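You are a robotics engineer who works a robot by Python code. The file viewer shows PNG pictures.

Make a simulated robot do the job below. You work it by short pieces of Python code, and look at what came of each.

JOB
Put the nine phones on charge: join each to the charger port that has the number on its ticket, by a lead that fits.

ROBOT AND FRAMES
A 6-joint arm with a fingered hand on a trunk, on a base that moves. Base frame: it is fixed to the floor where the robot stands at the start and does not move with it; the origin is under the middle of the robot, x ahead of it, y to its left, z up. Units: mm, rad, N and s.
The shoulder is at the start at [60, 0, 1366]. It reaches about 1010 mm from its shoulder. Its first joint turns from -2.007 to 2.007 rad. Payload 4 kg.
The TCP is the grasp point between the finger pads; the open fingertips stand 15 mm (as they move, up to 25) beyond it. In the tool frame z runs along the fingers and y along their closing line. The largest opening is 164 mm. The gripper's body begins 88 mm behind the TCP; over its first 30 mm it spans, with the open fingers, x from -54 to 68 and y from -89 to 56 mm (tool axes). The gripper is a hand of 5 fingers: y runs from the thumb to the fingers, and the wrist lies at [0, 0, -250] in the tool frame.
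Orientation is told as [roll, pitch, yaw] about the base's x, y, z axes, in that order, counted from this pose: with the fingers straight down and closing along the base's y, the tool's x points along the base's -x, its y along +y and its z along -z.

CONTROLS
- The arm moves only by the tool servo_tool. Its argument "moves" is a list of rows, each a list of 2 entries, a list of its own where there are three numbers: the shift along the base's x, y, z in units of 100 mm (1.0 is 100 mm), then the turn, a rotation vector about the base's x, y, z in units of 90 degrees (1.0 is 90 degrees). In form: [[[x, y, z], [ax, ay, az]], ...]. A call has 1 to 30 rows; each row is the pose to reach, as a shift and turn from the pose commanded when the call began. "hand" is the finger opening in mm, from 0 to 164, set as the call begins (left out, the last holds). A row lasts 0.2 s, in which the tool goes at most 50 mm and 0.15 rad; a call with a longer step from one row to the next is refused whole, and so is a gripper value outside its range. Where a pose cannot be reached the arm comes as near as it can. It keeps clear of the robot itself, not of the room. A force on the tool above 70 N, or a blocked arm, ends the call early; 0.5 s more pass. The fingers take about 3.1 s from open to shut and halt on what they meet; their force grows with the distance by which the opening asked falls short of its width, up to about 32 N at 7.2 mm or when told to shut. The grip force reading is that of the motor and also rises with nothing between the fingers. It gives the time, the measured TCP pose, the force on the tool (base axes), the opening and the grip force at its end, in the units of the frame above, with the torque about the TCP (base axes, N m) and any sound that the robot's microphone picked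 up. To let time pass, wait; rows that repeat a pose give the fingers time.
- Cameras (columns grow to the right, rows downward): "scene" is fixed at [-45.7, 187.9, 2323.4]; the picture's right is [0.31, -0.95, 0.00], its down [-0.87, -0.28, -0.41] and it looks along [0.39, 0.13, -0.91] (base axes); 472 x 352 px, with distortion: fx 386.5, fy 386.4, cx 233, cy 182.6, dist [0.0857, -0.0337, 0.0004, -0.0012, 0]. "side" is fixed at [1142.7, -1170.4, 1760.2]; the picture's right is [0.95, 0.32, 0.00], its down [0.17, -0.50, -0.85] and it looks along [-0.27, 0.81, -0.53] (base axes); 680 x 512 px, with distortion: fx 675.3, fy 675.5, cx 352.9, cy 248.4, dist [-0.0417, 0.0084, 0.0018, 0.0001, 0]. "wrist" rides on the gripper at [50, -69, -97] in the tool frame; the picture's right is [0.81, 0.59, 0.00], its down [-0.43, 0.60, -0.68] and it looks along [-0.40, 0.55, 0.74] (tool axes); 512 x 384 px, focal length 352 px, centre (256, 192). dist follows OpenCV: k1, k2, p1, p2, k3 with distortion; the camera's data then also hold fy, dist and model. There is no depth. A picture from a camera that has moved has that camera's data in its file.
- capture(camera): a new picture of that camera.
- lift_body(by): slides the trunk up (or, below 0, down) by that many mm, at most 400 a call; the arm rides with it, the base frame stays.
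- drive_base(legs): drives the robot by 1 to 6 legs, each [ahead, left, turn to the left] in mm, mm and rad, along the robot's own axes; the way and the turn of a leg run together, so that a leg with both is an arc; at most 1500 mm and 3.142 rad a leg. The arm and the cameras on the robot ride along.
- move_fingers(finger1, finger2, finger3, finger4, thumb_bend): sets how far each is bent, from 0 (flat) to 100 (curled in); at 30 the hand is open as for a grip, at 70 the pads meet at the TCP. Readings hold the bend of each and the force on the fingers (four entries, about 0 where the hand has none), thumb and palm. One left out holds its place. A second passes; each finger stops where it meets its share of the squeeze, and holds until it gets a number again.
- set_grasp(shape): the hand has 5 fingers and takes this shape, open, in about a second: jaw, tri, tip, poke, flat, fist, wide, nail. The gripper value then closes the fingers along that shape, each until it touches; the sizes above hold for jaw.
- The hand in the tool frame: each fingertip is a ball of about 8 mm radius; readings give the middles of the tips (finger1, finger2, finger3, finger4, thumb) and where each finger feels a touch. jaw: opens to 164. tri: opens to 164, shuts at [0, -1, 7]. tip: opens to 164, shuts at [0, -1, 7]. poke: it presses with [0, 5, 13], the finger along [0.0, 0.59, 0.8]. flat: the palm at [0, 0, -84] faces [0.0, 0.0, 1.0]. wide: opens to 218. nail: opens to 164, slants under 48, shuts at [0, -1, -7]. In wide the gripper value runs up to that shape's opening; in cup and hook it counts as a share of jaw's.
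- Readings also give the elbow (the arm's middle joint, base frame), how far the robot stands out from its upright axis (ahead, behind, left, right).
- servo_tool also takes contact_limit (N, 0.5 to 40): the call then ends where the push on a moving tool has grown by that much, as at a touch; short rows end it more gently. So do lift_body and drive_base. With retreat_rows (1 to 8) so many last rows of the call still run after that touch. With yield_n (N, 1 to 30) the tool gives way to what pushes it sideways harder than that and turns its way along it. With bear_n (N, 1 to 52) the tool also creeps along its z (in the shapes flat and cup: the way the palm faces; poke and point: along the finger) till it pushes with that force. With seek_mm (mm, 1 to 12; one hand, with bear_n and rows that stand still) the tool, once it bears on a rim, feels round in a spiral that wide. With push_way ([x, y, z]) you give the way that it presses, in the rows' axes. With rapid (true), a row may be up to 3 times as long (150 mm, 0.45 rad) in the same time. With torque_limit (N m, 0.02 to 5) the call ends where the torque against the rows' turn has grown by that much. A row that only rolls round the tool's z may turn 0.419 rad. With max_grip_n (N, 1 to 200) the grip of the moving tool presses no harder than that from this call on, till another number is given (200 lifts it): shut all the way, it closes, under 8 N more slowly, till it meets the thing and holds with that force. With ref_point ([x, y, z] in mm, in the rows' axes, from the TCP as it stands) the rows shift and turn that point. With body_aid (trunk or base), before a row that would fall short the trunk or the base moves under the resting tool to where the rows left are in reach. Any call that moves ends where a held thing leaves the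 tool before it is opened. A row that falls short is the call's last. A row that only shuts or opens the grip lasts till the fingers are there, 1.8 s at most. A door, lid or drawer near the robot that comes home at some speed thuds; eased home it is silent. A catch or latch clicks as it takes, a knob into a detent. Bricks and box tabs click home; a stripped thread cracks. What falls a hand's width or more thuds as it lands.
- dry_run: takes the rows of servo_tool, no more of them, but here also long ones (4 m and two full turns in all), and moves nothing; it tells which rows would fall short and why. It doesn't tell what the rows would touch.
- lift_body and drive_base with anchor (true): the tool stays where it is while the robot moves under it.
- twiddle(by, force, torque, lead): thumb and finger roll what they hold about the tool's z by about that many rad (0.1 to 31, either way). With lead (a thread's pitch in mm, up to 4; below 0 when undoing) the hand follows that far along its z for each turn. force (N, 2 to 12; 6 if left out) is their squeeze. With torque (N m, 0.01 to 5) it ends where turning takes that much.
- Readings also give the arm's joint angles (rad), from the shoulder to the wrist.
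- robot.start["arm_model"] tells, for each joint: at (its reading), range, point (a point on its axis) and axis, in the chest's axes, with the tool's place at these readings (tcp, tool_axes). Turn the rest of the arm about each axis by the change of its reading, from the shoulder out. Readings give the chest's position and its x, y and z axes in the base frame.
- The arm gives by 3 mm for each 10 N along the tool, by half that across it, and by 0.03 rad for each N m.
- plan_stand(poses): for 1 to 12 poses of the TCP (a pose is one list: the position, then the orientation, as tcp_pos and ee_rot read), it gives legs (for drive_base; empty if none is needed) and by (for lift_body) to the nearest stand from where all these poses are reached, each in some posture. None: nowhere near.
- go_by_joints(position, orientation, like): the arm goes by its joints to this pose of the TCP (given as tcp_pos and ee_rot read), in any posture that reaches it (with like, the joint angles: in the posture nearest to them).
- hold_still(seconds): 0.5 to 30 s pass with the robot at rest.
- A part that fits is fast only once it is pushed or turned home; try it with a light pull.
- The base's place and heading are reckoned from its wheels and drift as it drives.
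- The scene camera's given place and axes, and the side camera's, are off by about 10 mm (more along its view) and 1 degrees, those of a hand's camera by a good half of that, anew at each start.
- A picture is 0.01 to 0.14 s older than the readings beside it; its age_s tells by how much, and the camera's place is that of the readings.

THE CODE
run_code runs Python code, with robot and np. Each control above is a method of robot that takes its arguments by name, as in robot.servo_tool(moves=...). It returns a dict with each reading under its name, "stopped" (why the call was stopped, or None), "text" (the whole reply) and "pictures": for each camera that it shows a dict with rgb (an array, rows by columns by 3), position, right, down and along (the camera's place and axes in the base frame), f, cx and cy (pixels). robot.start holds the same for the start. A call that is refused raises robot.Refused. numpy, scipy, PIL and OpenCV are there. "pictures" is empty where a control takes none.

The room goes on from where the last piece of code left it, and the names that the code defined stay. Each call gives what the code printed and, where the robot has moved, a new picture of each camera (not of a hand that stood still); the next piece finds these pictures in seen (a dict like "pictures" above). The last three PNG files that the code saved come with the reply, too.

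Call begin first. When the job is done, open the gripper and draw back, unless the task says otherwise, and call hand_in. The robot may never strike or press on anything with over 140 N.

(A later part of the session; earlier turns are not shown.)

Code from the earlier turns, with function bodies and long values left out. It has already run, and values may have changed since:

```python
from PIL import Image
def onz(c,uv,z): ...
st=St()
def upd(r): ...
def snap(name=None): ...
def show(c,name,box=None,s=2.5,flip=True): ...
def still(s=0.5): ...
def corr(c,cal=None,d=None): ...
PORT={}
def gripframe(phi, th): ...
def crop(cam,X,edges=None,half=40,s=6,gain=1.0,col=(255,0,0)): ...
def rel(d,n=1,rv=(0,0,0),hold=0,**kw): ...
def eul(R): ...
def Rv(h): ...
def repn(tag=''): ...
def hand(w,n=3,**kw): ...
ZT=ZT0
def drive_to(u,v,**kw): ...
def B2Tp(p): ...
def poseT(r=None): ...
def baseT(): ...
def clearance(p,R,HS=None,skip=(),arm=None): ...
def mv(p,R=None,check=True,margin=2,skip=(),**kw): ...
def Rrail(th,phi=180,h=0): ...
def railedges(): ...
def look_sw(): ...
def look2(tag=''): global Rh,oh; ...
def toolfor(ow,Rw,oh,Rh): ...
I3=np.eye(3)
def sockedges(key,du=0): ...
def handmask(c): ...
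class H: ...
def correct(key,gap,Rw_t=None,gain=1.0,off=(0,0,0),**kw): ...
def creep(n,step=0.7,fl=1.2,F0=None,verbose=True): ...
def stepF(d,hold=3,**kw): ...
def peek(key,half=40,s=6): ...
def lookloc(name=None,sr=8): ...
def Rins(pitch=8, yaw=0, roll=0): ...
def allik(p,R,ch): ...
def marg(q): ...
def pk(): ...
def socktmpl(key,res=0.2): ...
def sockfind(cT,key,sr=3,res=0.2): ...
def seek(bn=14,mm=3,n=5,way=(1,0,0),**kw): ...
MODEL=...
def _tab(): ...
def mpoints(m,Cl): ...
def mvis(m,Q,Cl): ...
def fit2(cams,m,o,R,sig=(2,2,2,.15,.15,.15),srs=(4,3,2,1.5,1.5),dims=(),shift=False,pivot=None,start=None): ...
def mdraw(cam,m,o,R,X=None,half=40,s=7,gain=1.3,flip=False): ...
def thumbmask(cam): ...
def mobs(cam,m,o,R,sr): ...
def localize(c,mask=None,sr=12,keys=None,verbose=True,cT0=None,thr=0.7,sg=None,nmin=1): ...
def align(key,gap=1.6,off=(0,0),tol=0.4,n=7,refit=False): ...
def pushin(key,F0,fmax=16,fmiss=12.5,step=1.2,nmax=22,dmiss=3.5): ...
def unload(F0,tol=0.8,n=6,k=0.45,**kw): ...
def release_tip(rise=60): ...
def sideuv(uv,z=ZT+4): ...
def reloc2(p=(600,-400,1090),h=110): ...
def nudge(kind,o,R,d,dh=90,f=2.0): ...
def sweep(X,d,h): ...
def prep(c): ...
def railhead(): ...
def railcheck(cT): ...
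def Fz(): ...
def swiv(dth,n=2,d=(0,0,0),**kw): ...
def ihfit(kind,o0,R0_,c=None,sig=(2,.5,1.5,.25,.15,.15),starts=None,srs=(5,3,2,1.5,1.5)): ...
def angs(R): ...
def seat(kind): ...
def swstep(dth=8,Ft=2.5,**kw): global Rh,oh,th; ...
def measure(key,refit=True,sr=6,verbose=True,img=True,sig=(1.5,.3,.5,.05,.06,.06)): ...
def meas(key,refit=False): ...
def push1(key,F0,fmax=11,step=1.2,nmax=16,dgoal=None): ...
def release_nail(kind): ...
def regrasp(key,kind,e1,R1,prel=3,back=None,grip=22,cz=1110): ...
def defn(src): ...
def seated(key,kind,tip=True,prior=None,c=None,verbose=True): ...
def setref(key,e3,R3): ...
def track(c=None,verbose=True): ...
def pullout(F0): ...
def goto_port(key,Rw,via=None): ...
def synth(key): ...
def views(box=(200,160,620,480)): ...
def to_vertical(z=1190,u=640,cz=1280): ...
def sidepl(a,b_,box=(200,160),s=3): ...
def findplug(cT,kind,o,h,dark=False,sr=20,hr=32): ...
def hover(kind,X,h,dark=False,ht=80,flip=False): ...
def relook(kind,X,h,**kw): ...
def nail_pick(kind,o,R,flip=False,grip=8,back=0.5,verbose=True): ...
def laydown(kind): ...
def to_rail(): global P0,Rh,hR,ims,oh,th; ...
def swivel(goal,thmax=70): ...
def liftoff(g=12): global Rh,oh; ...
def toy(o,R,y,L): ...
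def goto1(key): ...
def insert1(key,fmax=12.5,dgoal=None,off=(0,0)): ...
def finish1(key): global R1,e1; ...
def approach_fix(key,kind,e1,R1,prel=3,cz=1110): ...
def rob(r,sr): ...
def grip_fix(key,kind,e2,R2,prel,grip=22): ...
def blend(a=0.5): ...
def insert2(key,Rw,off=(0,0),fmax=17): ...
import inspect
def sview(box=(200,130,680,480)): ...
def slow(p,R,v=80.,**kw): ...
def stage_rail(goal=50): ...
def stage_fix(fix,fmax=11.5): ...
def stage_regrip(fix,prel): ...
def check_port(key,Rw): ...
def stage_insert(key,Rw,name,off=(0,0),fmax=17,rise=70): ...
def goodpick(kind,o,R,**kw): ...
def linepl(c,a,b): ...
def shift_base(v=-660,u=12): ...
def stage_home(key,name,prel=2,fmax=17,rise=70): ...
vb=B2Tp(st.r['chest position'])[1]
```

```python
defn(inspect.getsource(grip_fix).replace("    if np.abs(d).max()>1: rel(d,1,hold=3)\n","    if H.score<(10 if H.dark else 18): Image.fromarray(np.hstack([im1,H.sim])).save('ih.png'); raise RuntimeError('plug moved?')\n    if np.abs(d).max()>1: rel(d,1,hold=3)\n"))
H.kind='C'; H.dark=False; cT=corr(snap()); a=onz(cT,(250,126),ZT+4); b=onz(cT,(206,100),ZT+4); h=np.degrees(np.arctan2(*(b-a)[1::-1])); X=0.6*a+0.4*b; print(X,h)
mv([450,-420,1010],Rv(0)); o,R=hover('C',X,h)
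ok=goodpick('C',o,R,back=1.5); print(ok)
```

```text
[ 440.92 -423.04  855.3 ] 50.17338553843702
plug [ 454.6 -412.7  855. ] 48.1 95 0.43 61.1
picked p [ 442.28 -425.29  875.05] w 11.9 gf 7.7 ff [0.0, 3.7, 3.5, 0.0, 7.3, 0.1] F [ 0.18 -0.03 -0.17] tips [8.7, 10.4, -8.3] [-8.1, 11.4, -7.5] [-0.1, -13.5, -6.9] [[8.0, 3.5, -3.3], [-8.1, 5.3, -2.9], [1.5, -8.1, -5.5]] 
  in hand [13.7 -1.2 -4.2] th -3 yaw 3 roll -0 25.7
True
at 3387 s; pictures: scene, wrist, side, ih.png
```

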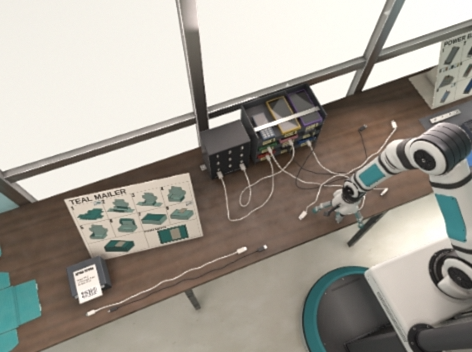

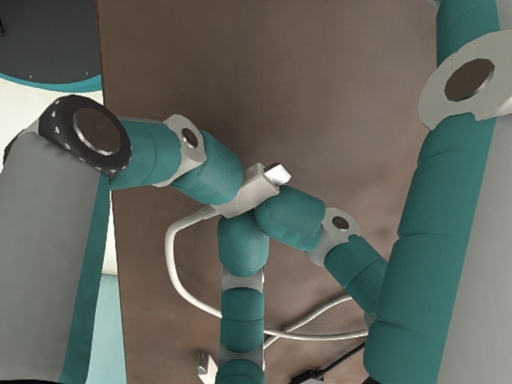

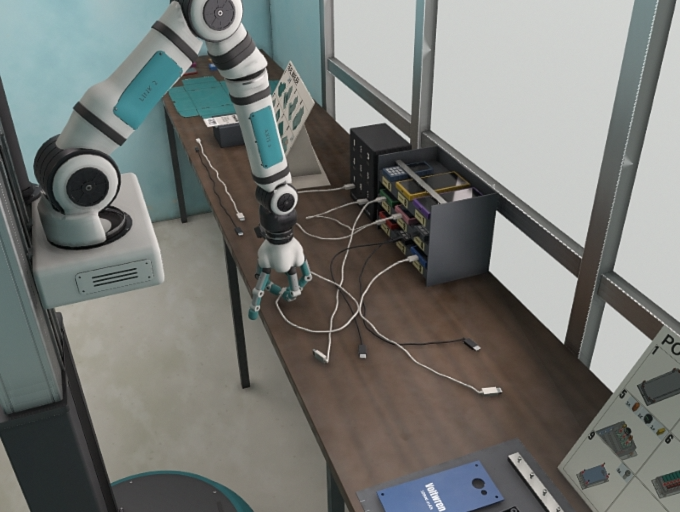

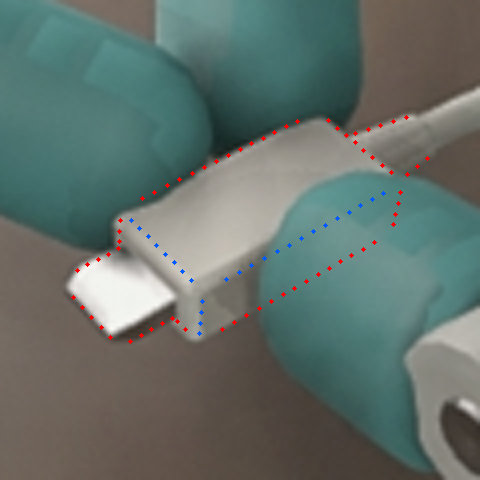

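```python
slow([480,-440,1000],Rv(60),130); slow([570,-470,1120],Rv(80),150); stage_rail(50); sc=sview()
```

```text
base [  14.87 -487.69    0.87] 
  loc ['t1', 'td9', 'td2', 'tt1', 's1'] rms 0.04 d [-1.6   2.81 -0.02] [ 0.04 -0.02 -0.52]
over rail [14.2 -1.  -3.3] th 0 yaw 0 roll 11 21.4
seated p [ 780.31 -492.85 1064.44] w 13.1 gf 4.1 ff [0.0, 3.4, 1.5, 0.0, 6.6, 0.1] F [-0.52  1.39  5.98] tips [8.0, 10.9, -8.6] [-8.1, 11.4, -7.5] [0.1, -13.2, -7.6] [[8.4, 3.7, -5.2], [-8.0, 4.8, -8.1], [0.3, -8.0, -7.0]] 
   [13.9 -1.2 -5.1] th -0 yaw 1 roll 4 28.3
8 | th 8 yaw 2 roll -1 cen [ 1.9 -0.7 -6.2] sc 29.7 w 12.6 ff [0.0, 2.8, 1.9, 0.1, 4.3] F [ 0.2 -0.5  2.9] b 20.0
16 | th 9 yaw 5 roll -1 cen [ 1.6 -0.5 -6.6] sc 29.4 w 12.9 ff [0.1, 2.9, 1.7, 0.0, 4.7] F [ 0.2 -0.   1.6] b 20.0
24 | th 14 yaw 5 roll -5 cen [ 1.8 -0.5 -7.1] sc 30.0 w 13.0 ff [0.1, 3.3, 2.0, 0.1, 4.4] F [0.3 0.1 2. ] b 20.0
32 | th 20 yaw 4 roll -3 cen [ 2.3 -0.3 -7.9] sc 26.2 w 13.5 ff [0.0, 3.3, 2.2, 0.0, 4.4] F [-0.  -0.3  2.6] b 20.0
40 | th 27 yaw 3 roll -6 cen [ 2.5 -0.  -7.7] sc 29.6 w 11.9 ff [0.0, 2.7, 1.0, 0.0, 3.1] F [-0.   0.5  0.9] b 17.0
48 | th 39 yaw 3 roll -14 cen [ 3.   0.  -8.6] sc 38.9 w 12.0 ff [0.1, 2.6, 0.5, 0.1, 2.5] F [ 0.3 -0.1  0.4] b 17.0
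56 | th 47 yaw 1 roll -15 cen [ 3.7 -0.1 -8.9] sc 37.1 w 12.1 ff [0.0, 2.8, 0.4, 0.0, 2.3] F [0.4 0.3 0.9] b 17.0
64 | th 52 yaw 5 roll -13 cen [ 4.5 -0.2 -9.5] sc 43.2 w 12.1 ff [0.0, 2.6, 0.0, 0.1, 2.2] F [-0.1  0.   0.7] b 17.0
off p [ 738.18 -491.97 1078.74] w 10.5 gf 7.7 ff [0.0, 6.2, 1.6, 0.1, 5.9, 0.0] F [-0.34 -0.12 -0.01] tips [7.6, 11.4, -8.1] [-6.8, 9.3, -10.4] [0.0, -11.3, -8.6] [[5.4, 6.2, -6.5], [-0.4, 7.7, -12.0], [2.1, -5.8, -9.3]] 
   [11.7 -1.5 -0.4] th 53 yaw 8 roll -13 35.5
at 3425 s; pictures: scene, wrist, side, ih.png, side.png
```

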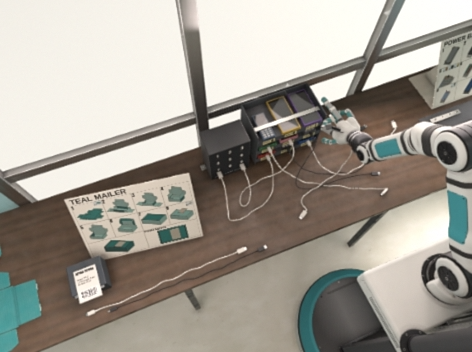

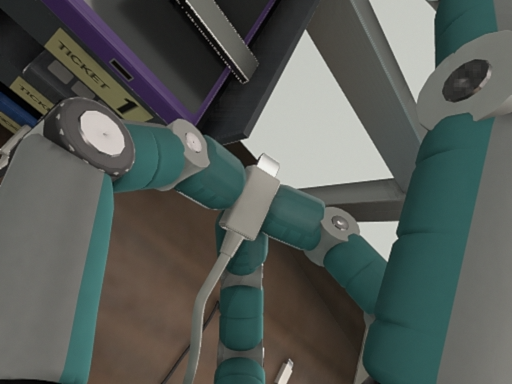

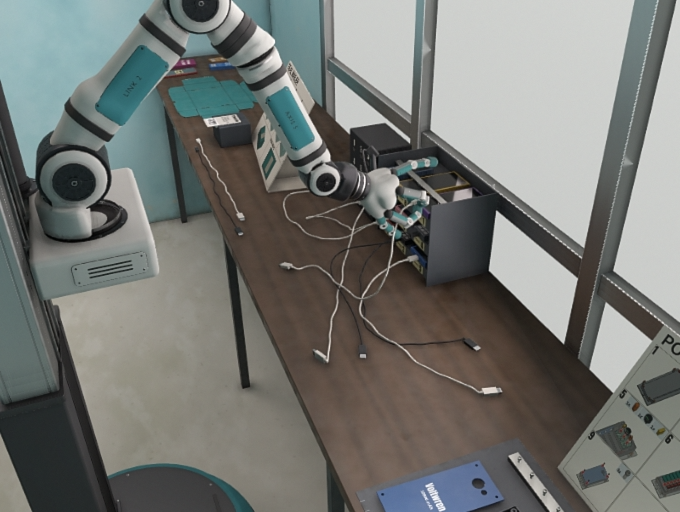

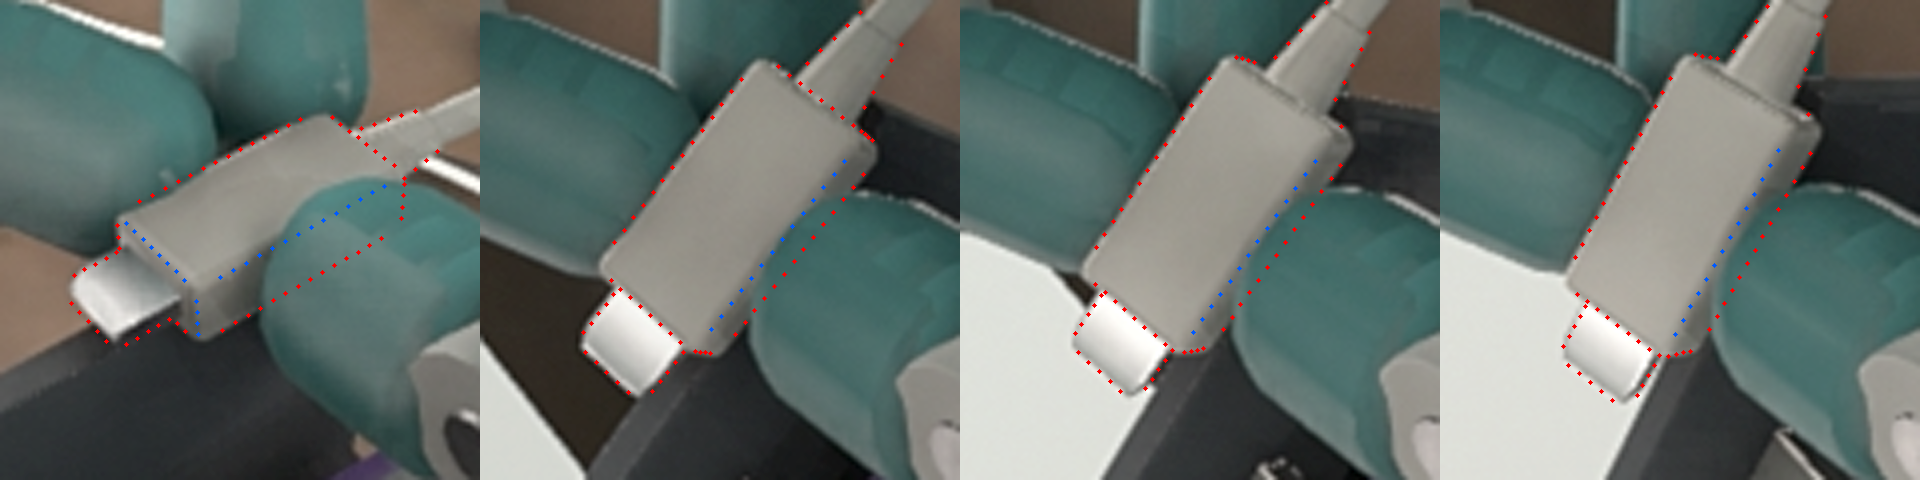

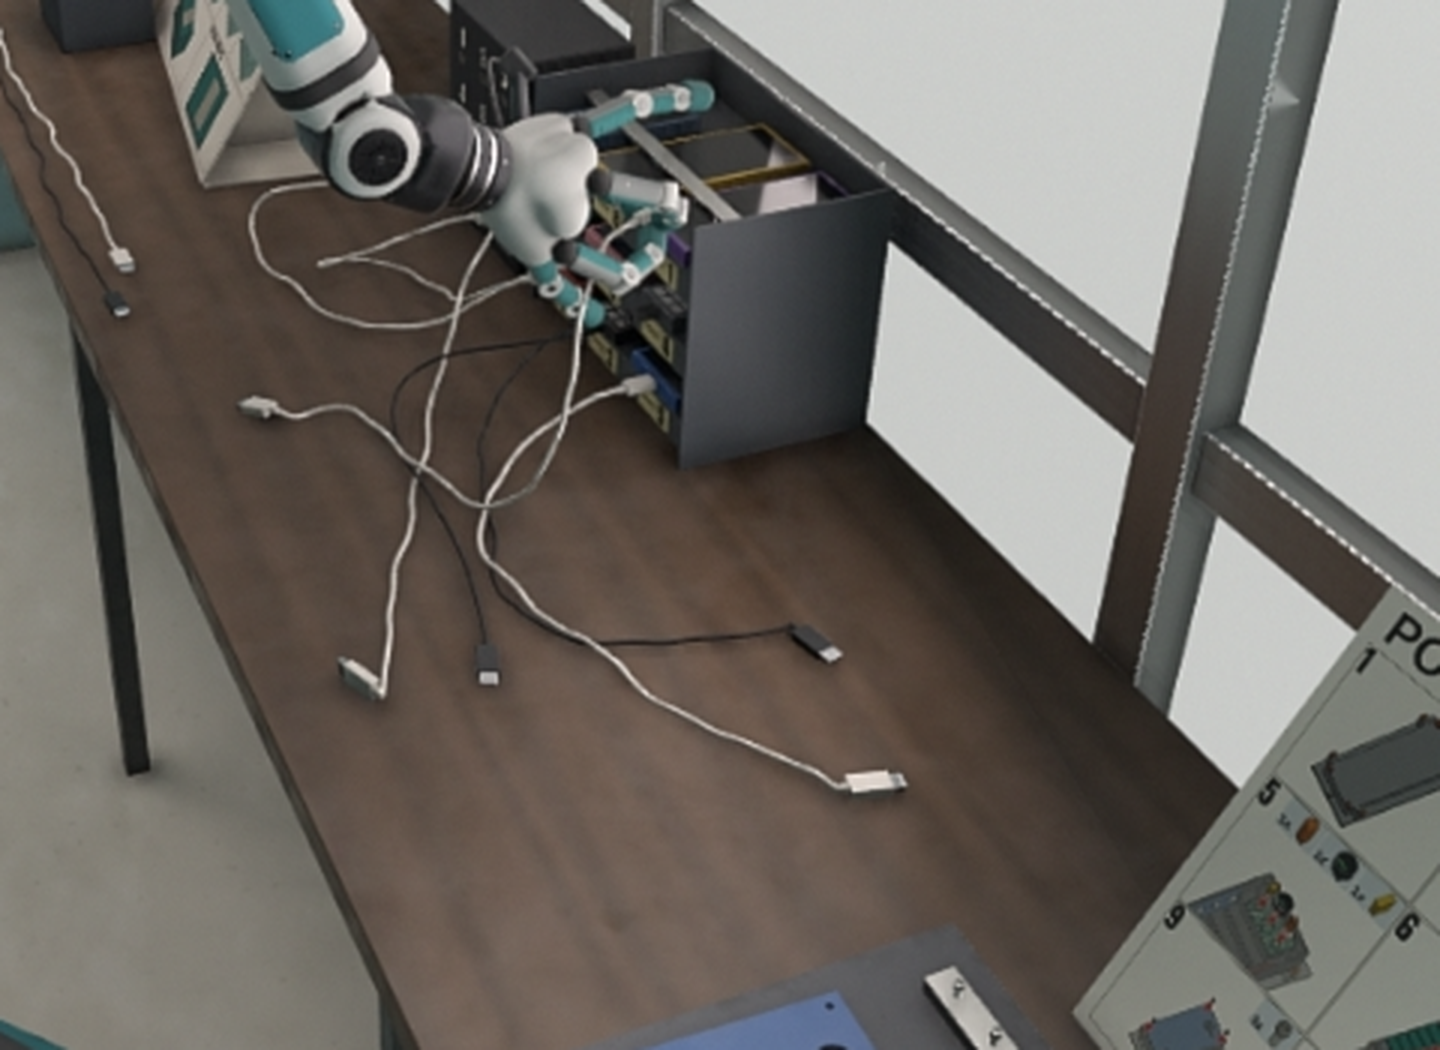

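```python
rel([0,0,0],1,hold=3,max_grip_n=14); ok=stage_fix('t8',fmax=13.3)
```

```text
clear (4.4, 'rack', 'finger2.2')
short 4.0 0.007
  loc ['t8', 'td8', 'td3', 'tt8', 's8'] rms 0.26 d [-0.51  1.88  1.23] [-0.02  0.03  0.15]
  ih [11.66 -0.95 -0.28] th 56 yaw 8 roll -14 70 30.4
  tip-socket [-17.95  -0.46   1.62] eul [-0.39  2.85  0.48]
  loc ['t8', 'td3', 's8'] rms 0.16 d [ 0.92  1.62 -1.18] [-0.03  0.04  0.04]
  ih [11.57 -0.75 -0.11] th 56 yaw 8 roll -14 78 32.3
  tip-socket [-4.76 -0.89 -0.31] eul [-0.53  1.22 -0.06]
   align [[-3.0, 0.7, -0.5], [-1.5, 0.4, -0.5], [-2.1, -0.0, -0.7], [-1.8, -0.8, -0.2], [-1.2, -0.1, -0.5], [-1.8, -0.6, 0.1], [-2.0, -0.0, -0.2]]
  F0 [-0.2  0.3 -0.3] [-1.3  0.4 -0.2]
   push -0.2,1.1,0.5|-1,-0,1|0.3,-0.2,0.4  1.0,1.5,0.4|-0,-1,1|0.1,-0.2,0.4  0.5,1.3,1.3|1,0,2|-1.9,-0.4,0.2  0.6,1.3,1.5|2,-0,2|-2.2,-0.1,-0.0  -0.8,0.9,-0.9|3,-1,2|-3.5,-0.8,0.5  1.0,1.8,-5.5|3,-1,5|-4.9,-0.2,-0.2  0.5,1.9,-3.8|4,-1,6|-6.0,-0.6,-0.0  0.9,2.0,0.2|6,-1,9|-7.2,-1.1,-0.5  1.7,1.8,-0.2|8,-2,10|-8.2,-1.0,-1.3
   push 1.6,1.5,0.1|8,-3,10|-10.1,0.3,-1.5  1.8,1.4,-0.1|8,-4,10|-11.4,0.5,-0.5  1.8,1.4,-0.1|7,-5,10|-12.7,1.1,-1.8  1.7,1.2,-0.5|7,-5,9|-13.4,1.1,-1.9
 p [ 762.46 -342.61 1022.64] w 10.1 gf 13.9 ff [0.0, 11.9, 3.6, 0.0, 17.5, 0.1] F [-13.61   1.36  -2.15] tips [5.2, 13.0, -6.5] [-4.8, 6.1, -10.9] [-0.6, -8.1, -12.4] [[4.4, 8.6, -9.3], [-1.4, 4.8, -13.5], [1.0, -2.9, -11.6]]
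at 3452 s; pictures: scene, wrist, side, ih.png
```

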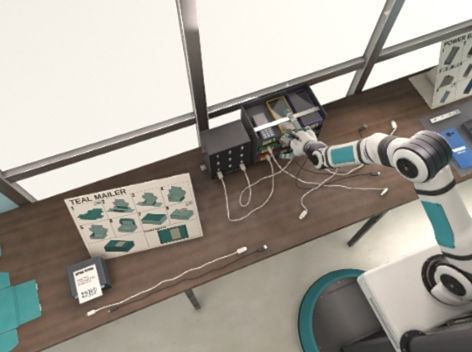

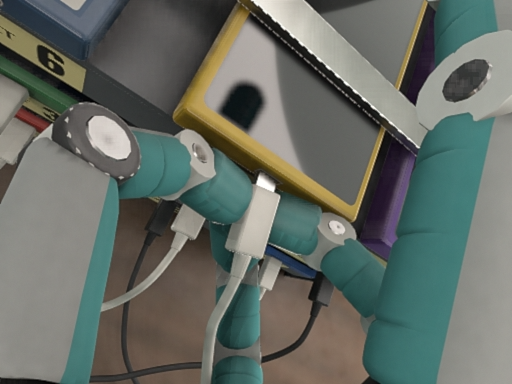

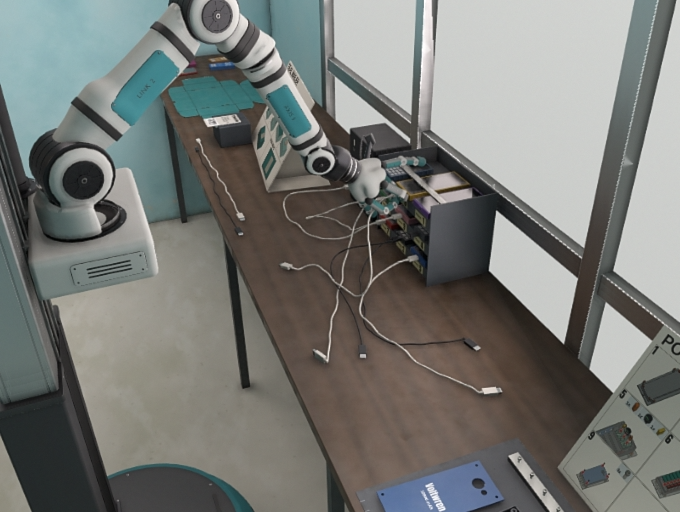

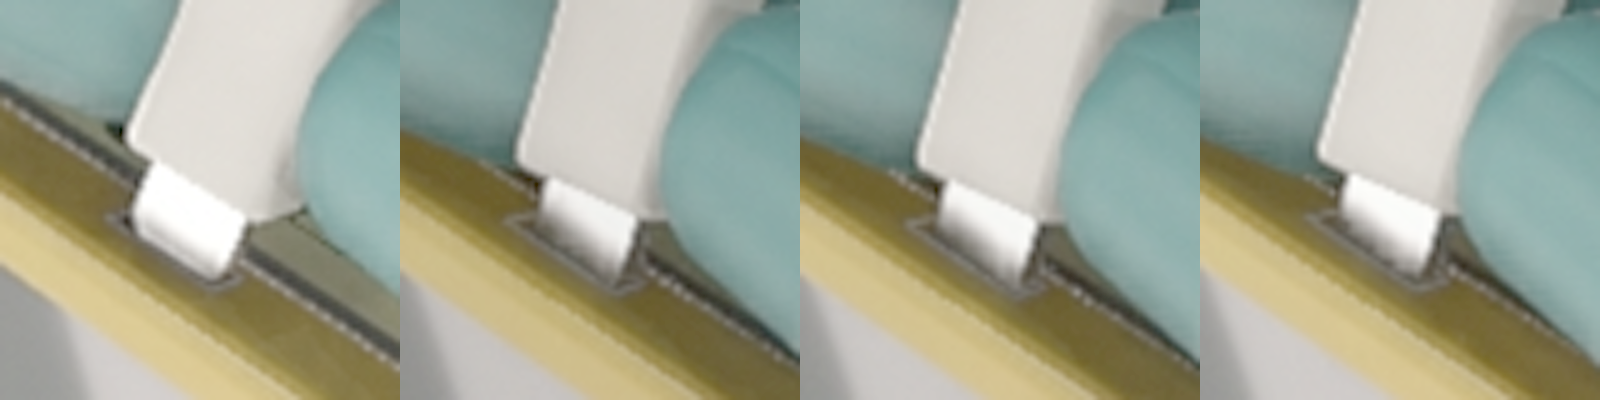

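```python
print(unload(H.F0,tol=1.0,n=8)); rel([-3,0,0],2,hold=3); print(Fz()-H.F0); rel([-6,0,1],2,hold=4); repn()
oh,Rh,info=max((ihfit('C',H.o,H.R,sig=(2,.5,1.5,.2,.15,.15),starts=[np.zeros(6),[1.5,0,0,0,0,0],[0,0,0,-.12,0,-.12]]) for _ in range(2)),key=lambda r:r[2]['score']); print(oh.round(1),angs(Rh),info['score']); H.o,H.R=oh,Rh; im0=H.im
print(clearance(*toolfor(PORT['t8']-[2.5,0,0],I3,H.o,H.R)))
measure('t8',sr=5); Image.fromarray(H.im).save('s.png'); Image.fromarray(im0).save('ih.png')
```

```text
[-0.27  0.18 -0.47]
[ 0.55 -0.52  0.07]
 p [ 749.83 -342.8  1024.64] w 7.5 gf 9.3 ff [0.0, 7.8, 2.2, 0.0, 8.1, 0.0] F [ 0.14 -0.16 -0.21] tips [6.7, 13.0, -5.3] [-5.7, 5.9, -9.7] [-0.4, -9.8, -9.9] [[4.2, 8.1, -7.6], [-0.9, 5.8, -12.8], [2.6, -4.4, -8.2]] 
[10.4  0.7 -1.3] th 60 yaw 15 roll -8 29.7
(1.4, 'rack', 'finger2.2')
  loc ['td6', 't8', 'td3', 's8'] rms 0.18 d [0.82 1.25 0.93] [-0.11 -0.01  0.06]
  ih [10.38  0.81 -1.18] th 60 yaw 15 roll -8 74 31.4
  tip-socket [-6.58  1.37 -0.85] eul [7.09 2.61 7.59]
at 3458 s; pictures: scene, wrist, side, s.png, ih.png
```

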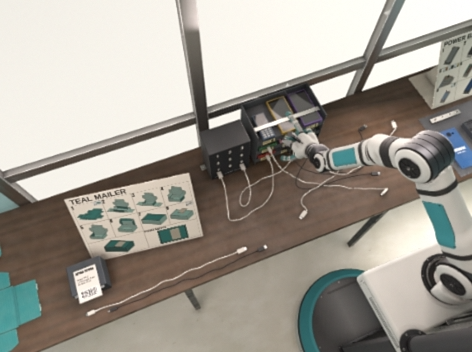

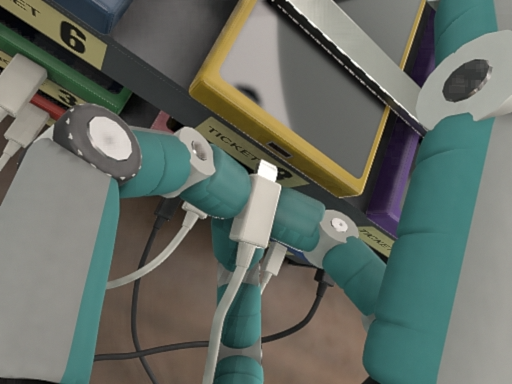

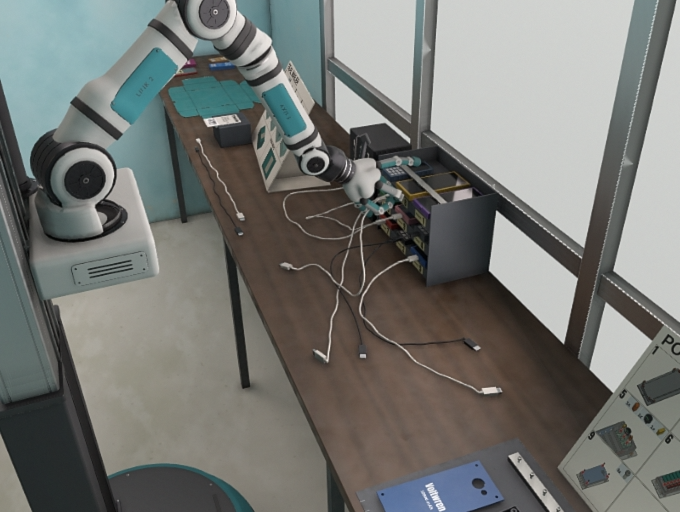

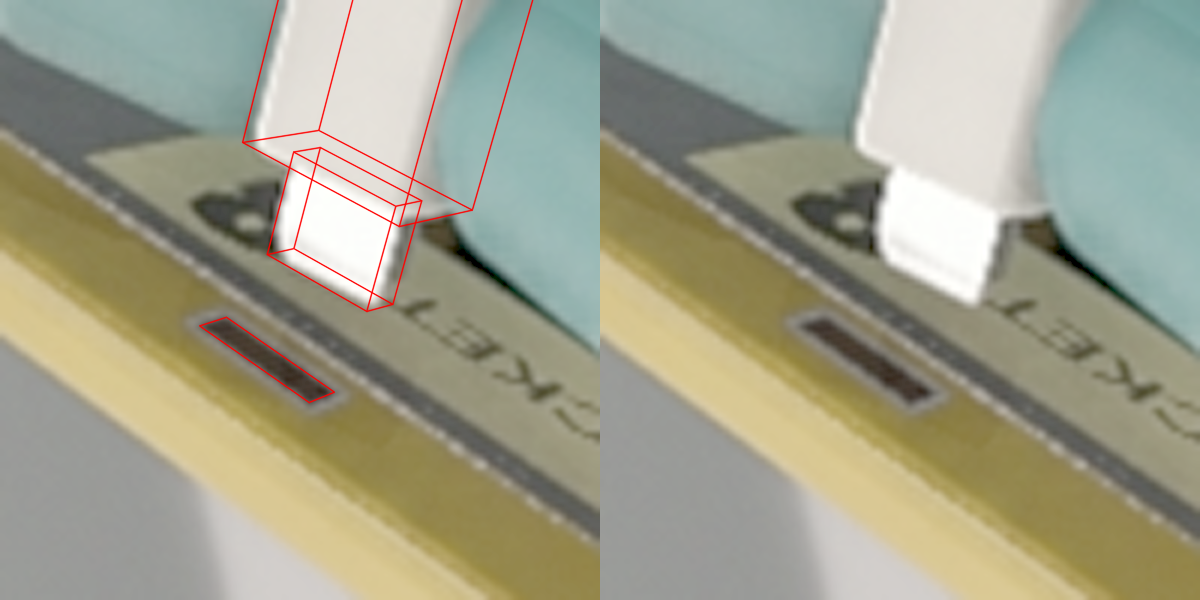

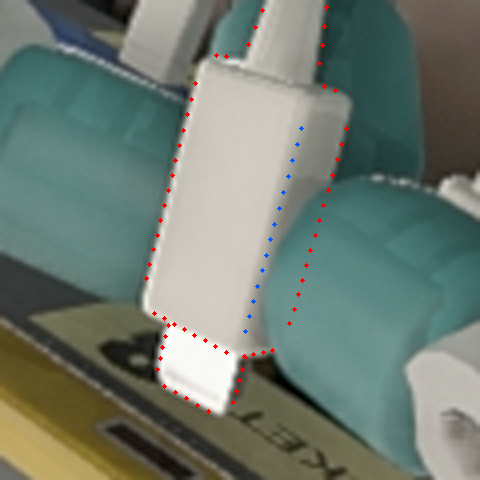

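```python
def push1(key,F0,fmax=11,step=1.2,nmax=16,dgoal=None):
    m=MODEL[H.kind]; dgoal=dgoal or m['l']-1.5; F=Fz()-F0; log=[]; H.ims=[]; e=H.tip-PORT[key]
    for i in range(nmax):
        d=np.array([step,np.clip(0.2*F[1],-.5,.5)*(abs(F[1])>.6),np.clip(0.2*F[2],-.6,.6)*(abs(F[2])>.6)])
        if F[0]>-1.3 and e[0]<1.2:
            lat=-e[1:]*(np.abs(e[1:])>0.45); d[1:]=np.clip(0.6*lat,-.8,.8); d[0]=step*0.75 if np.abs(lat).max()<0.9 else (0.2 if e[0]<-0.3 else -0.3)
        rel(d,1,hold=3); F=Fz()-F0
        m['nonose']=1; e,Rw_=measure(key,sr=4,verbose=False,img=False,sig=(1.5,.15,.15,.03,.05,.05)); m['nonose']=0; a=eul(Rw_)
        log.append(f'{e[0]:.1f},{e[1]:.1f},{e[2]:.1f}|{a[0]:.0f},{a[1]:.0f},{a[2]:.0f}|{F[0]:.1f},{F[1]:.1f},{F[2]:.1f}'); H.ims.append(crop(H.cT,PORT[key]-[5,0,0],None,40,5,2.0)[::-1,::-1])
        if F[0]<-fmax or e[0]>dgoal or (abs(a[2])>6.5 and F[0]<-4): break
    print('   push','  '.join(log)); return e,F
def refix(fix,fmax=11.5):
    correct(fix,6,gain=0.8,contact_limit=3); still(0.5); measure(fix,sr=4,img=False); correct(fix,3.5,gain=0.6); e=align(fix,refit=True); still(0.5); H.F0=Fz(); print('  F0',H.F0.round(1),eul(H.Rw).round(1))
    e,F=push1(fix,H.F0,fmax=7.5,nmax=22); ims0=H.ims
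    if e[0]<2.0 or abs(eul(H.Rw)[2])>6.5:
        Image.fromarray(np.hstack(H.ims[:1]+H.ims[-3:])).save('ih.png'); print('MISS?'); return False
    if e[0]<MODEL[H.kind]['l']-1.5: e,F=push1(fix,H.F0,fmax=fmax,nmax=6); H.ims=ims0+H.ims
    Image.fromarray(np.hstack(H.ims[:1]+H.ims[-3:])).save('ih.png'); repn(); return e[0]>2.6
def stage_fix(fix,fmax=11.5):
    goto1(fix); return refix(fix,fmax)
ok=refix('t8'); print(ok)
```

```text
loc ['t8', 'td3', 's8'] rms 0.15 d [ 0.12 -1.01  0.6 ] [-0.02  0.02  0.02]
  ih [10.45  0.58 -1.25] th 60 yaw 16 roll -8 70 32.8
  tip-socket [-4.92 -0.06  1.24] eul [ 1.58 -0.33  2.76]
   align [[-3.4, -0.3, -0.6], [-2.0, 0.1, -0.3]]
  F0 [-0.2 -0.   0.5] [0.5 0.1 0.4]
   push -2.1,2.0,-0.3|0,-1,2|0.1,-0.1,-0.5  -1.2,-0.6,0.9|1,-2,3|0.2,-0.3,-0.8  -1.3,-0.3,1.0|1,-3,3|0.2,-0.0,-0.6  -0.7,0.8,-0.3|1,-3,3|-0.0,0.1,-0.7  -0.2,0.3,-0.2|1,-4,4|-0.8,0.4,0.1  0.3,0.7,-0.0|1,-6,3|-1.5,-0.1,-0.4  1.4,0.5,-0.6|0,-6,4|-2.4,-0.2,-0.3  1.5,0.5,-0.6|1,-6,4|-3.6,0.0,-0.3  0.8,-0.2,0.0|1,-5,5|-5.2,0.7,-1.1  1.8,1.0,0.3|2,-6,3|-6.4,-0.4,-1.1  2.1,0.1,0.0|2,-6,3|-7.7,-0.7,-1.6
   push 2.7,1.2,0.8|2,-8,2|-8.3,-0.3,-1.0  3.2,0.3,-2.0|2,-9,0|-8.8,-0.2,-0.7  3.2,0.3,-2.0|2,-9,0|-10.0,0.8,-1.4  2.6,0.6,0.9|1,-10,-0|-10.3,0.6,-2.3  4.5,0.6,-1.7|1,-10,-0|-10.5,2.0,-2.4  5.3,0.1,-2.1|1,-11,-0|-13.0,1.2,-1.7
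 p [ 766.05 -342.35 1019.44] w 6.9 gf 14.1 ff [0.0, 8.8, 0.0, 0.0, 10.5, 0.0] F [-13.23   1.15  -1.23] tips [4.2, 11.5, -6.5] [-4.9, 5.3, -11.8] [0.2, -6.1, -11.7] [[3.7, 10.0, -9.5], [3.9, -30.5, -9.1]] 
True
at 3478 s; pictures: scene, wrist, side, ih.png
```

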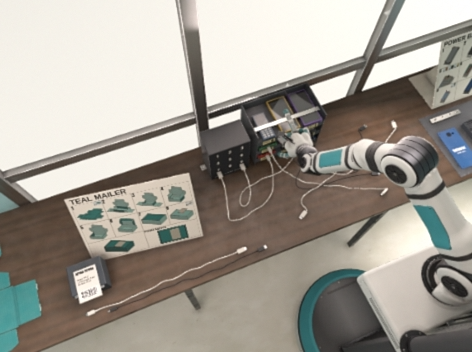

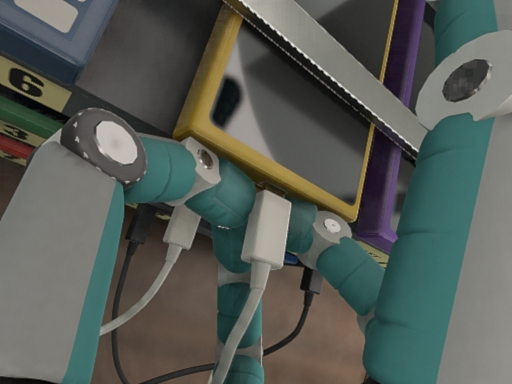

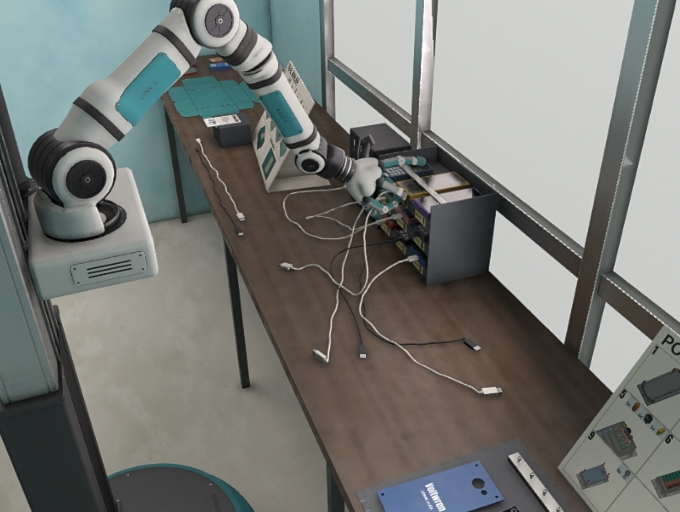

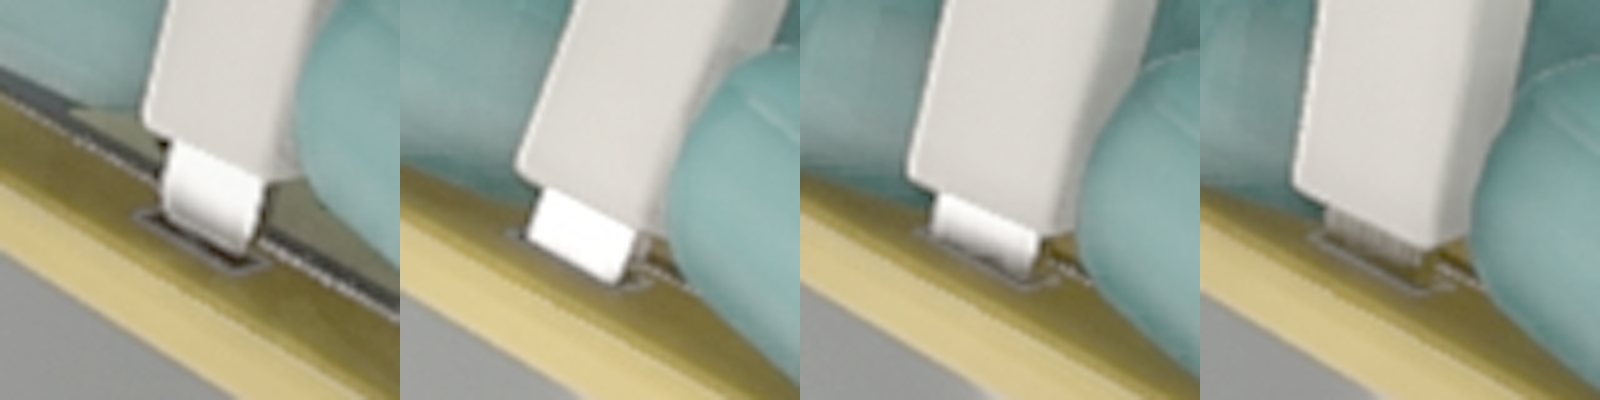

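```python
c=snap(); cc,d=localize(c,mask=handmask(c),sr=4); cT=prep(cc or corr(c)); m=MODEL['C']|{'nonose':1}
res=[fit2([cT],m,PORT['t8']-[3,0,0],np.eye(3),sig=(2,.4,.4,.1,.15,.15),pivot=[0,0,0],start=[du,0,0,0,a,b],srs=(4,3,2,1.5)) for du in(-1.5,0,1) for a in(0,.1,.2) for b in(0,.1,.2)]
o_,R_,_,info=max(res,key=lambda r:r[3]['score']); print((o_-PORT['t8']).round(1),eul(R_).round(1),info)
Image.fromarray(np.hstack([mdraw(cT,m,o_,R_,X=o_-R_[:,0]*10,half=60,s=6,gain=1.0)])).save('ih.png')
```

```text
y([[False, False, False, ..., False, False, False],
       [False, False, False, ..., False, False, False],
       [False, False, False, ..., False, False, False],
       ...,
       [False, False, False, ..., False, False, False],
       [False, False, False, ..., False, False, False],
       [False, False, False, ..., False, False, False]], shape=(384, 512)), '_f': array([[[ 77.,  88.,  99.],
        [ 77.,  87., 100.],
        [ 77.,  87., 102.],
        ...,
        [126., 126., 122.],
        [128., 128., 123.],
        [130., 131., 127.]],

       [[ 84.,  94., 105.],
        [ 82.,  92., 104.],
        [ 80.,  90., 103.],
        ...,
        [126., 127., 122.],
        [128., 129., 125.],
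        [129., 130., 126.]],

       [[ 88.,  95., 106.],
        [ 89.,  97., 108.],
        [ 87.,  96., 108.],
        ...,
        [127., 128., 123.],
        [128., 129., 124.],
        [130., 130., 126.]],

       ...,

       [[ 19.,  19.,  17.],
        [ 19.,  19.,  17.],
        [ 17.,  16.,  15.],
        ...,
        [148., 147., 141.],
        [146., 146., 140.],
        [147., 147., 141.]],

       [[ 21.,  21.,  18.],
        [ 20.,  20.,  18.],
        [ 20.,  19.,  18.],
        ...,
        [148., 148., 142.],
        [148., 147., 141.],
        [147., 147., 141.]],

       [[ 22.,  22.,  20.],
        [ 19.,  18.,  17.],
        [ 21.,  20.,  19.],
        ...,
        [147., 146., 140.],
        [147., 147., 141.],
        [147., 146., 140.]]], shape=(384, 512, 3), dtype=float32), '_t0': array([[False, False, False, ..., False, False, False],
       [False, False, False, ..., False, False, False],
       [False, False, False, ..., False, False, False],
       ...,
       [False, False, False, ..., False, False, False],
       [False, False, False, ..., False, False, False],
       [False, False, False, ..., False, False, False]], shape=(384, 512)), '_g': array([[[ 9.  ,  9.59, 10.15],
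        [ 9.  ,  9.54, 10.2 ],
        [ 9.  ,  9.54, 10.3 ],
        ...,
        [11.4 , 11.4 , 11.22],
        [11.49, 11.49, 11.27],
        [11.58, 11.62, 11.45]],

       [[ 9.38,  9.9 , 10.44],
        [ 9.27,  9.8 , 10.39],
        [ 9.17,  9.7 , 10.34],
        ...,
        [11.4 , 11.45, 11.22],
        [11.49, 11.53, 11.36],
        [11.53, 11.58, 11.4 ]],

       [[ 9.59,  9.95, 10.49],
        [ 9.64, 10.05, 10.58],
        [ 9.54, 10.  , 10.58],
        ...,
        [11.45, 11.49, 11.27],
        [11.49, 11.53, 11.31],
        [11.58, 11.58, 11.4 ]],

       ...,

       [[ 4.8 ,  4.8 ,  4.58],
        [ 4.8 ,  4.8 ,  4.58],
        [ 4.58,  4.47,  4.36],
        ...,
        [12.33, 12.29, 12.04],
        [12.25, 12.25, 12.  ],
        [12.29, 12.29, 12.04]],

       [[ 5.  ,  5.  ,  4.69],
        [ 4.9 ,  4.9 ,  4.69],
        [ 4.9 ,  4.8 ,  4.69],
        ...,
        [12.33, 12.33, 12.08],
        [12.33, 12.29, 12.04],
        [12.29, 12.29, 12.04]],

       [[ 5.1 ,  5.1 ,  4.9 ],
        [ 4.8 ,  4.69,  4.58],
        [ 5.  ,  4.9 ,  4.8 ],
        ...,
        [12.29, 12.25, 12.  ],
        [12.29, 12.29, 12.04],
        [12.29, 12.25, 12.  ]]], shape=(384, 512, 3), dtype=float32)}], 'ob': [(array([ 14,  15,  16,  17,  18,  19,  20,  21,  22,  23,  24,  25,  26,  27,  28,  29,  30,  31,  32,  33,  34,  35,  36,  37,  38,  39,  40,  42,  43,  44,
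        45,  46,  47,  48,  49,  50,  51,  52,  53,  54,  55,  62,  63,  64,  65,  66,  67,  68,  69,  70,  71,  80,  81,  82,  83,  84,  85,  86,  87,  89,
        90,  91,  92,  93,  94,  95, 100, 101, 102, 103, 134, 135, 136, 137, 138, 139, 140, 141, 142, 143]), array([[283.74, 259.86],
       [284.58, 255.66],
       [284.98, 251.46],
       [285.61, 247.34],
       [285.98, 243.23],
       [286.67, 239.21],
       [287.12, 235.2 ],
       [287.63, 231.25],
       [288.15, 227.35],
       [288.61, 223.48],
       [289.18, 219.67],
       [289.64, 215.88],
       [290.18, 212.15],
       [290.63, 208.45],
       [241.58, 251.17],
       [242.51, 246.97],
       [243.36, 242.82],
       [244.19, 238.7 ],
       [244.93, 234.62],
       [245.61, 230.58],
       [246.43, 226.61],
       [247.35, 222.71],
       [248.09, 218.82],
       [248.64, 214.94],
       [250.18, 211.29],
       [251.25, 207.59],
       [251.09, 203.71],
       [254.58, 247.89],
       [255.44, 243.52],
       [256.24, 239.19],
       [256.67, 234.87],
       [257.43, 230.64],
       [258.23, 226.48],
       [258.49, 222.28],
       [259.61, 218.27],
       [260.24, 214.23],
       [260.59, 210.19],
       [261.5 , 206.29],
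       [262.14, 202.39],
       [262.88, 198.56],
       [262.98, 194.66],
       [248.61, 262.17],
       [245.47, 260.98],
       [279.35, 265.12],
       [276.3 , 264.05],
       [273.23, 262.92],
       [270.16, 261.7 ],
       [266.99, 260.64],
       [263.71, 259.76],
       [260.3 , 259.12],
       [257.  , 258.1 ],
       [287.27, 199.85],
       [284.59, 198.44],
       [281.86, 197.04],
       [279.08, 195.7 ],
       [276.31, 194.25],
       [273.55, 192.73],
       [270.76, 191.2 ],
       [267.88, 189.78],
       [274.07, 269.5 ],
       [276.8 , 268.7 ],
       [279.65, 268.26],
       [243.04, 259.2 ],
       [245.42, 257.77],
       [247.91, 256.52],
       [250.55, 255.65],
       [254.96, 193.42],
       [257.32, 192.05],
       [259.79, 190.78],
       [262.37, 189.6 ],
       [251.43, 268.22],
       [251.19, 273.23],
       [250.67, 278.27],
       [250.49, 283.43],
       [251.57, 288.87],
       [269.5 , 271.22],
       [268.32, 276.08],
       [267.  , 280.99],
       [265.63, 285.96],
       [263.81, 290.94]]), array([[ 0.99,  0.12],
       [ 0.99,  0.12],
       [ 0.99,  0.12],
       [ 0.99,  0.12],
       [ 0.99,  0.12],
       [ 0.99,  0.12],
       [ 0.99,  0.12],
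       [ 0.99,  0.12],
       [ 0.99,  0.12],
       [ 0.99,  0.12],
       [ 0.99,  0.12],
       [ 0.99,  0.12],
       [ 0.99,  0.12],
       [ 0.99,  0.12],
       [-0.98, -0.18],
       [-0.98, -0.18],
       [-0.98, -0.18],
       [-0.98, -0.18],
       [-0.98, -0.18],
       [-0.98, -0.18],
       [-0.98, -0.18],
       [-0.98, -0.18],
       [-0.98, -0.18],
       [-0.98, -0.18],
       [-0.98, -0.18],
       [-0.98, -0.18],
       [-0.98, -0.18],
       [-0.99, -0.17],
       [-0.99, -0.17],
       [-0.99, -0.17],
       [-0.99, -0.17],
       [-0.99, -0.17],
       [-0.99, -0.17],
       [-0.99, -0.17],
       [-0.99, -0.17],
       [-0.99, -0.17],
       [-0.99, -0.17],
       [-0.99, -0.17],
       [-0.99, -0.17],
       [-0.99, -0.17],
       [-0.99, -0.17],
       [-0.35,  0.94],
       [-0.35,  0.94],
       [-0.36,  0.93],
       [-0.36,  0.93],
       [-0.36,  0.93],
       [-0.36,  0.93],
       [-0.36,  0.93],
       [-0.36,  0.93],
       [-0.36,  0.93],
       [-0.36,  0.93],
       [ 0.46, -0.89],
       [ 0.46, -0.89],
       [ 0.46, -0.89],
       [ 0.46, -0.89],
       [ 0.46, -0.89],
       [ 0.46, -0.89],
       [ 0.46, -0.89],
       [ 0.46, -0.89],
       [ 0.2 ,  0.98],
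       [ 0.2 ,  0.98],
       [ 0.2 ,  0.98],
       [ 0.26,  0.97],
       [ 0.26,  0.97],
       [ 0.26,  0.97],
       [ 0.26,  0.97],
       [-0.44, -0.9 ],
       [-0.44, -0.9 ],
       [-0.44, -0.9 ],
       [-0.44, -0.9 ],
       [-0.99, -0.17],
       [-0.99, -0.16],
       [-0.99, -0.16],
       [-0.99, -0.16],
       [-0.99, -0.16],
       [ 0.99,  0.14],
       [ 0.99,  0.14],
       [ 0.99,  0.14],
       [ 0.99,  0.14],
       [ 0.99,  0.14]]), array([1.  , 1.  , 1.  , 0.6 , 0.6 , 0.6 , 0.6 , 0.6 , 1.  , 1.  , 1.  , 0.6 , 1.  , 1.  , 0.6 , 0.6 , 0.6 , 0.6 , 0.6 , 0.6 , 0.6 , 0.6 , 0.6 , 0.6 , 0.6 ,
       0.  , 0.21, 0.43, 0.47, 0.6 , 0.55, 0.35, 0.34, 0.42, 0.54, 0.53, 0.6 , 0.6 , 0.6 , 0.6 , 0.6 , 0.6 , 0.6 , 0.27, 0.42, 0.41, 0.53, 0.46, 0.52, 0.47,
       0.6 , 1.  , 1.  , 1.  , 1.  , 1.  , 1.  , 1.  , 1.  , 1.  , 1.  , 1.  , 0.36, 0.33, 0.39, 0.34, 0.16, 1.  , 1.  , 1.  , 0.6 , 1.  , 1.  , 1.  , 1.  ,
       1.  , 1.  , 1.  , 1.  , 1.  ]))], 'x': array([-1.16, -2.25,  1.64, -0.05,  0.21, -0.03])}
at 3482 s; pictures: ih.png
```

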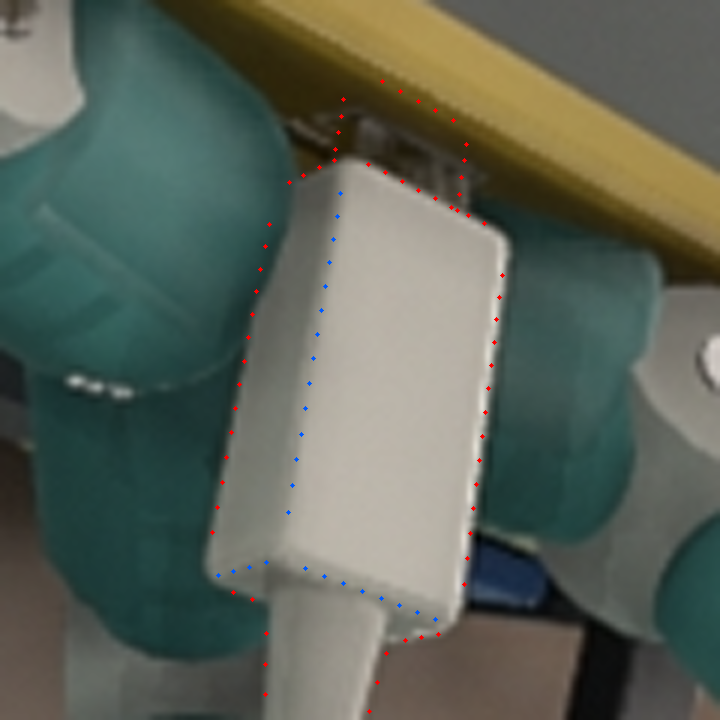

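```python
def sockfit(key,kind):
    c=snap(); cc,d=localize(c,mask=handmask(c),sr=4,verbose=False); cT=prep(cc or corr(c)); m=MODEL[kind]|{'nonose':1}
    res=[fit2([cT],m,PORT[key]-[3,0,0],np.eye(3),sig=(2,.4,.4,.1,.15,.15),pivot=[0,0,0],start=[du,0,0,0,a,b],srs=(4,3,2,1.5)) for du in(-1.5,0,1.5) for a in(-.1,0,.15) for b in(-.1,0,.1)]
    o_,R_,_,info=max(res,key=lambda r:r[3]['score']); print('  fit',(o_-PORT[key]).round(1),eul(R_).round(1),info['score'])
    return mdraw(cT,m,o_,R_,X=o_-R_[:,0]*10,half=50,s=5,gain=2.0 if H.dark else 1.0)
hand(11,5); repn(); i1=sockfit('t8','C'); print(unload(H.F0,tol=1.5,n=4)); repn(); i2=sockfit('t8','C'); Image.fromarray(np.hstack([i1,i2])).save('ih.png')
```

```text
p [ 763.52 -339.6  1018.34] w 11.3 gf 0.1 ff [0.0, 1.7, 0.0, 0.0, 6.1, 0.1] F [-4.   -1.52 -1.3 ] tips [7.5, 11.8, -6.9] [-7.1, 11.0, -6.7] [0.1, -14.9, -7.4] [[12.7, 9.0, -8.9], [5.3, -34.9, -5.9]] 
  fit [-5.   0.7  0.1] [-5.7 13.9 -5.7] 36.0
[ 0.5  -0.22 -1.02]
 p [ 762.24 -344.12 1017.84] w 10.5 gf 0.0 ff [0.0, 0.2, 0.0, 0.0, 0.0, 0.1] F [ 0.29 -0.26 -0.54] tips [8.3, 11.1, -8.3] [-7.1, 11.0, -6.7] [0.4, -13.2, -7.6] [] 
  fit [-3.9 -0.6  0.9] [ -8.7  10.1 -12.1] 44.6
at 3497 s; pictures: scene, wrist, side, ih.png
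```

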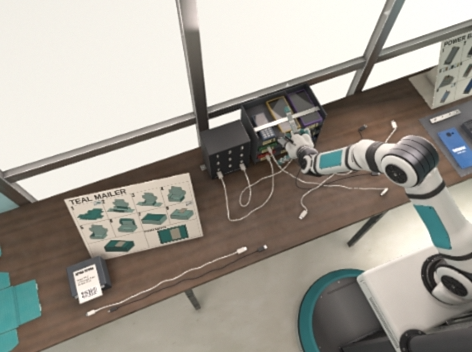

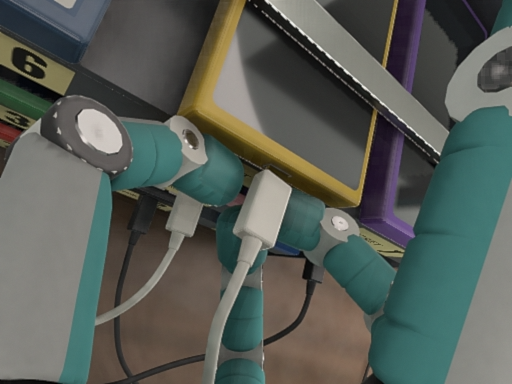

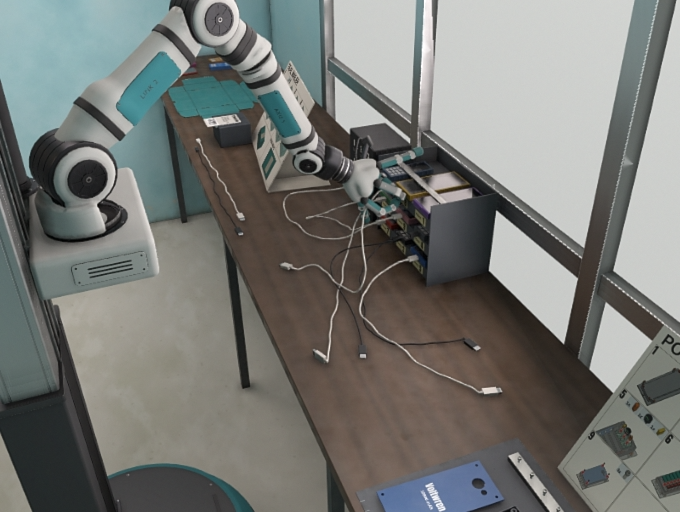

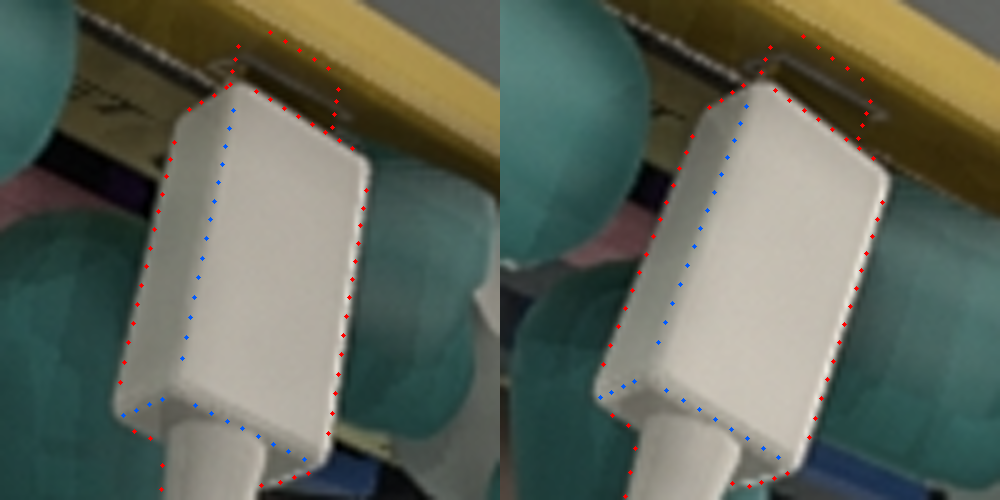

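```python
print(gripframe(0,0),H.R,angs(H.R))
```

```text
[[ 1.  0.  0.]
 [ 0. -1.  0.]
 [ 0.  0. -1.]] [[ 0.63 -0.23  0.74]
 [-0.27 -0.96 -0.07]
 [ 0.73 -0.15 -0.67]] th 49 yaw 16 roll -4
at 3497 s; pictures: none, as the robot has not moved
```

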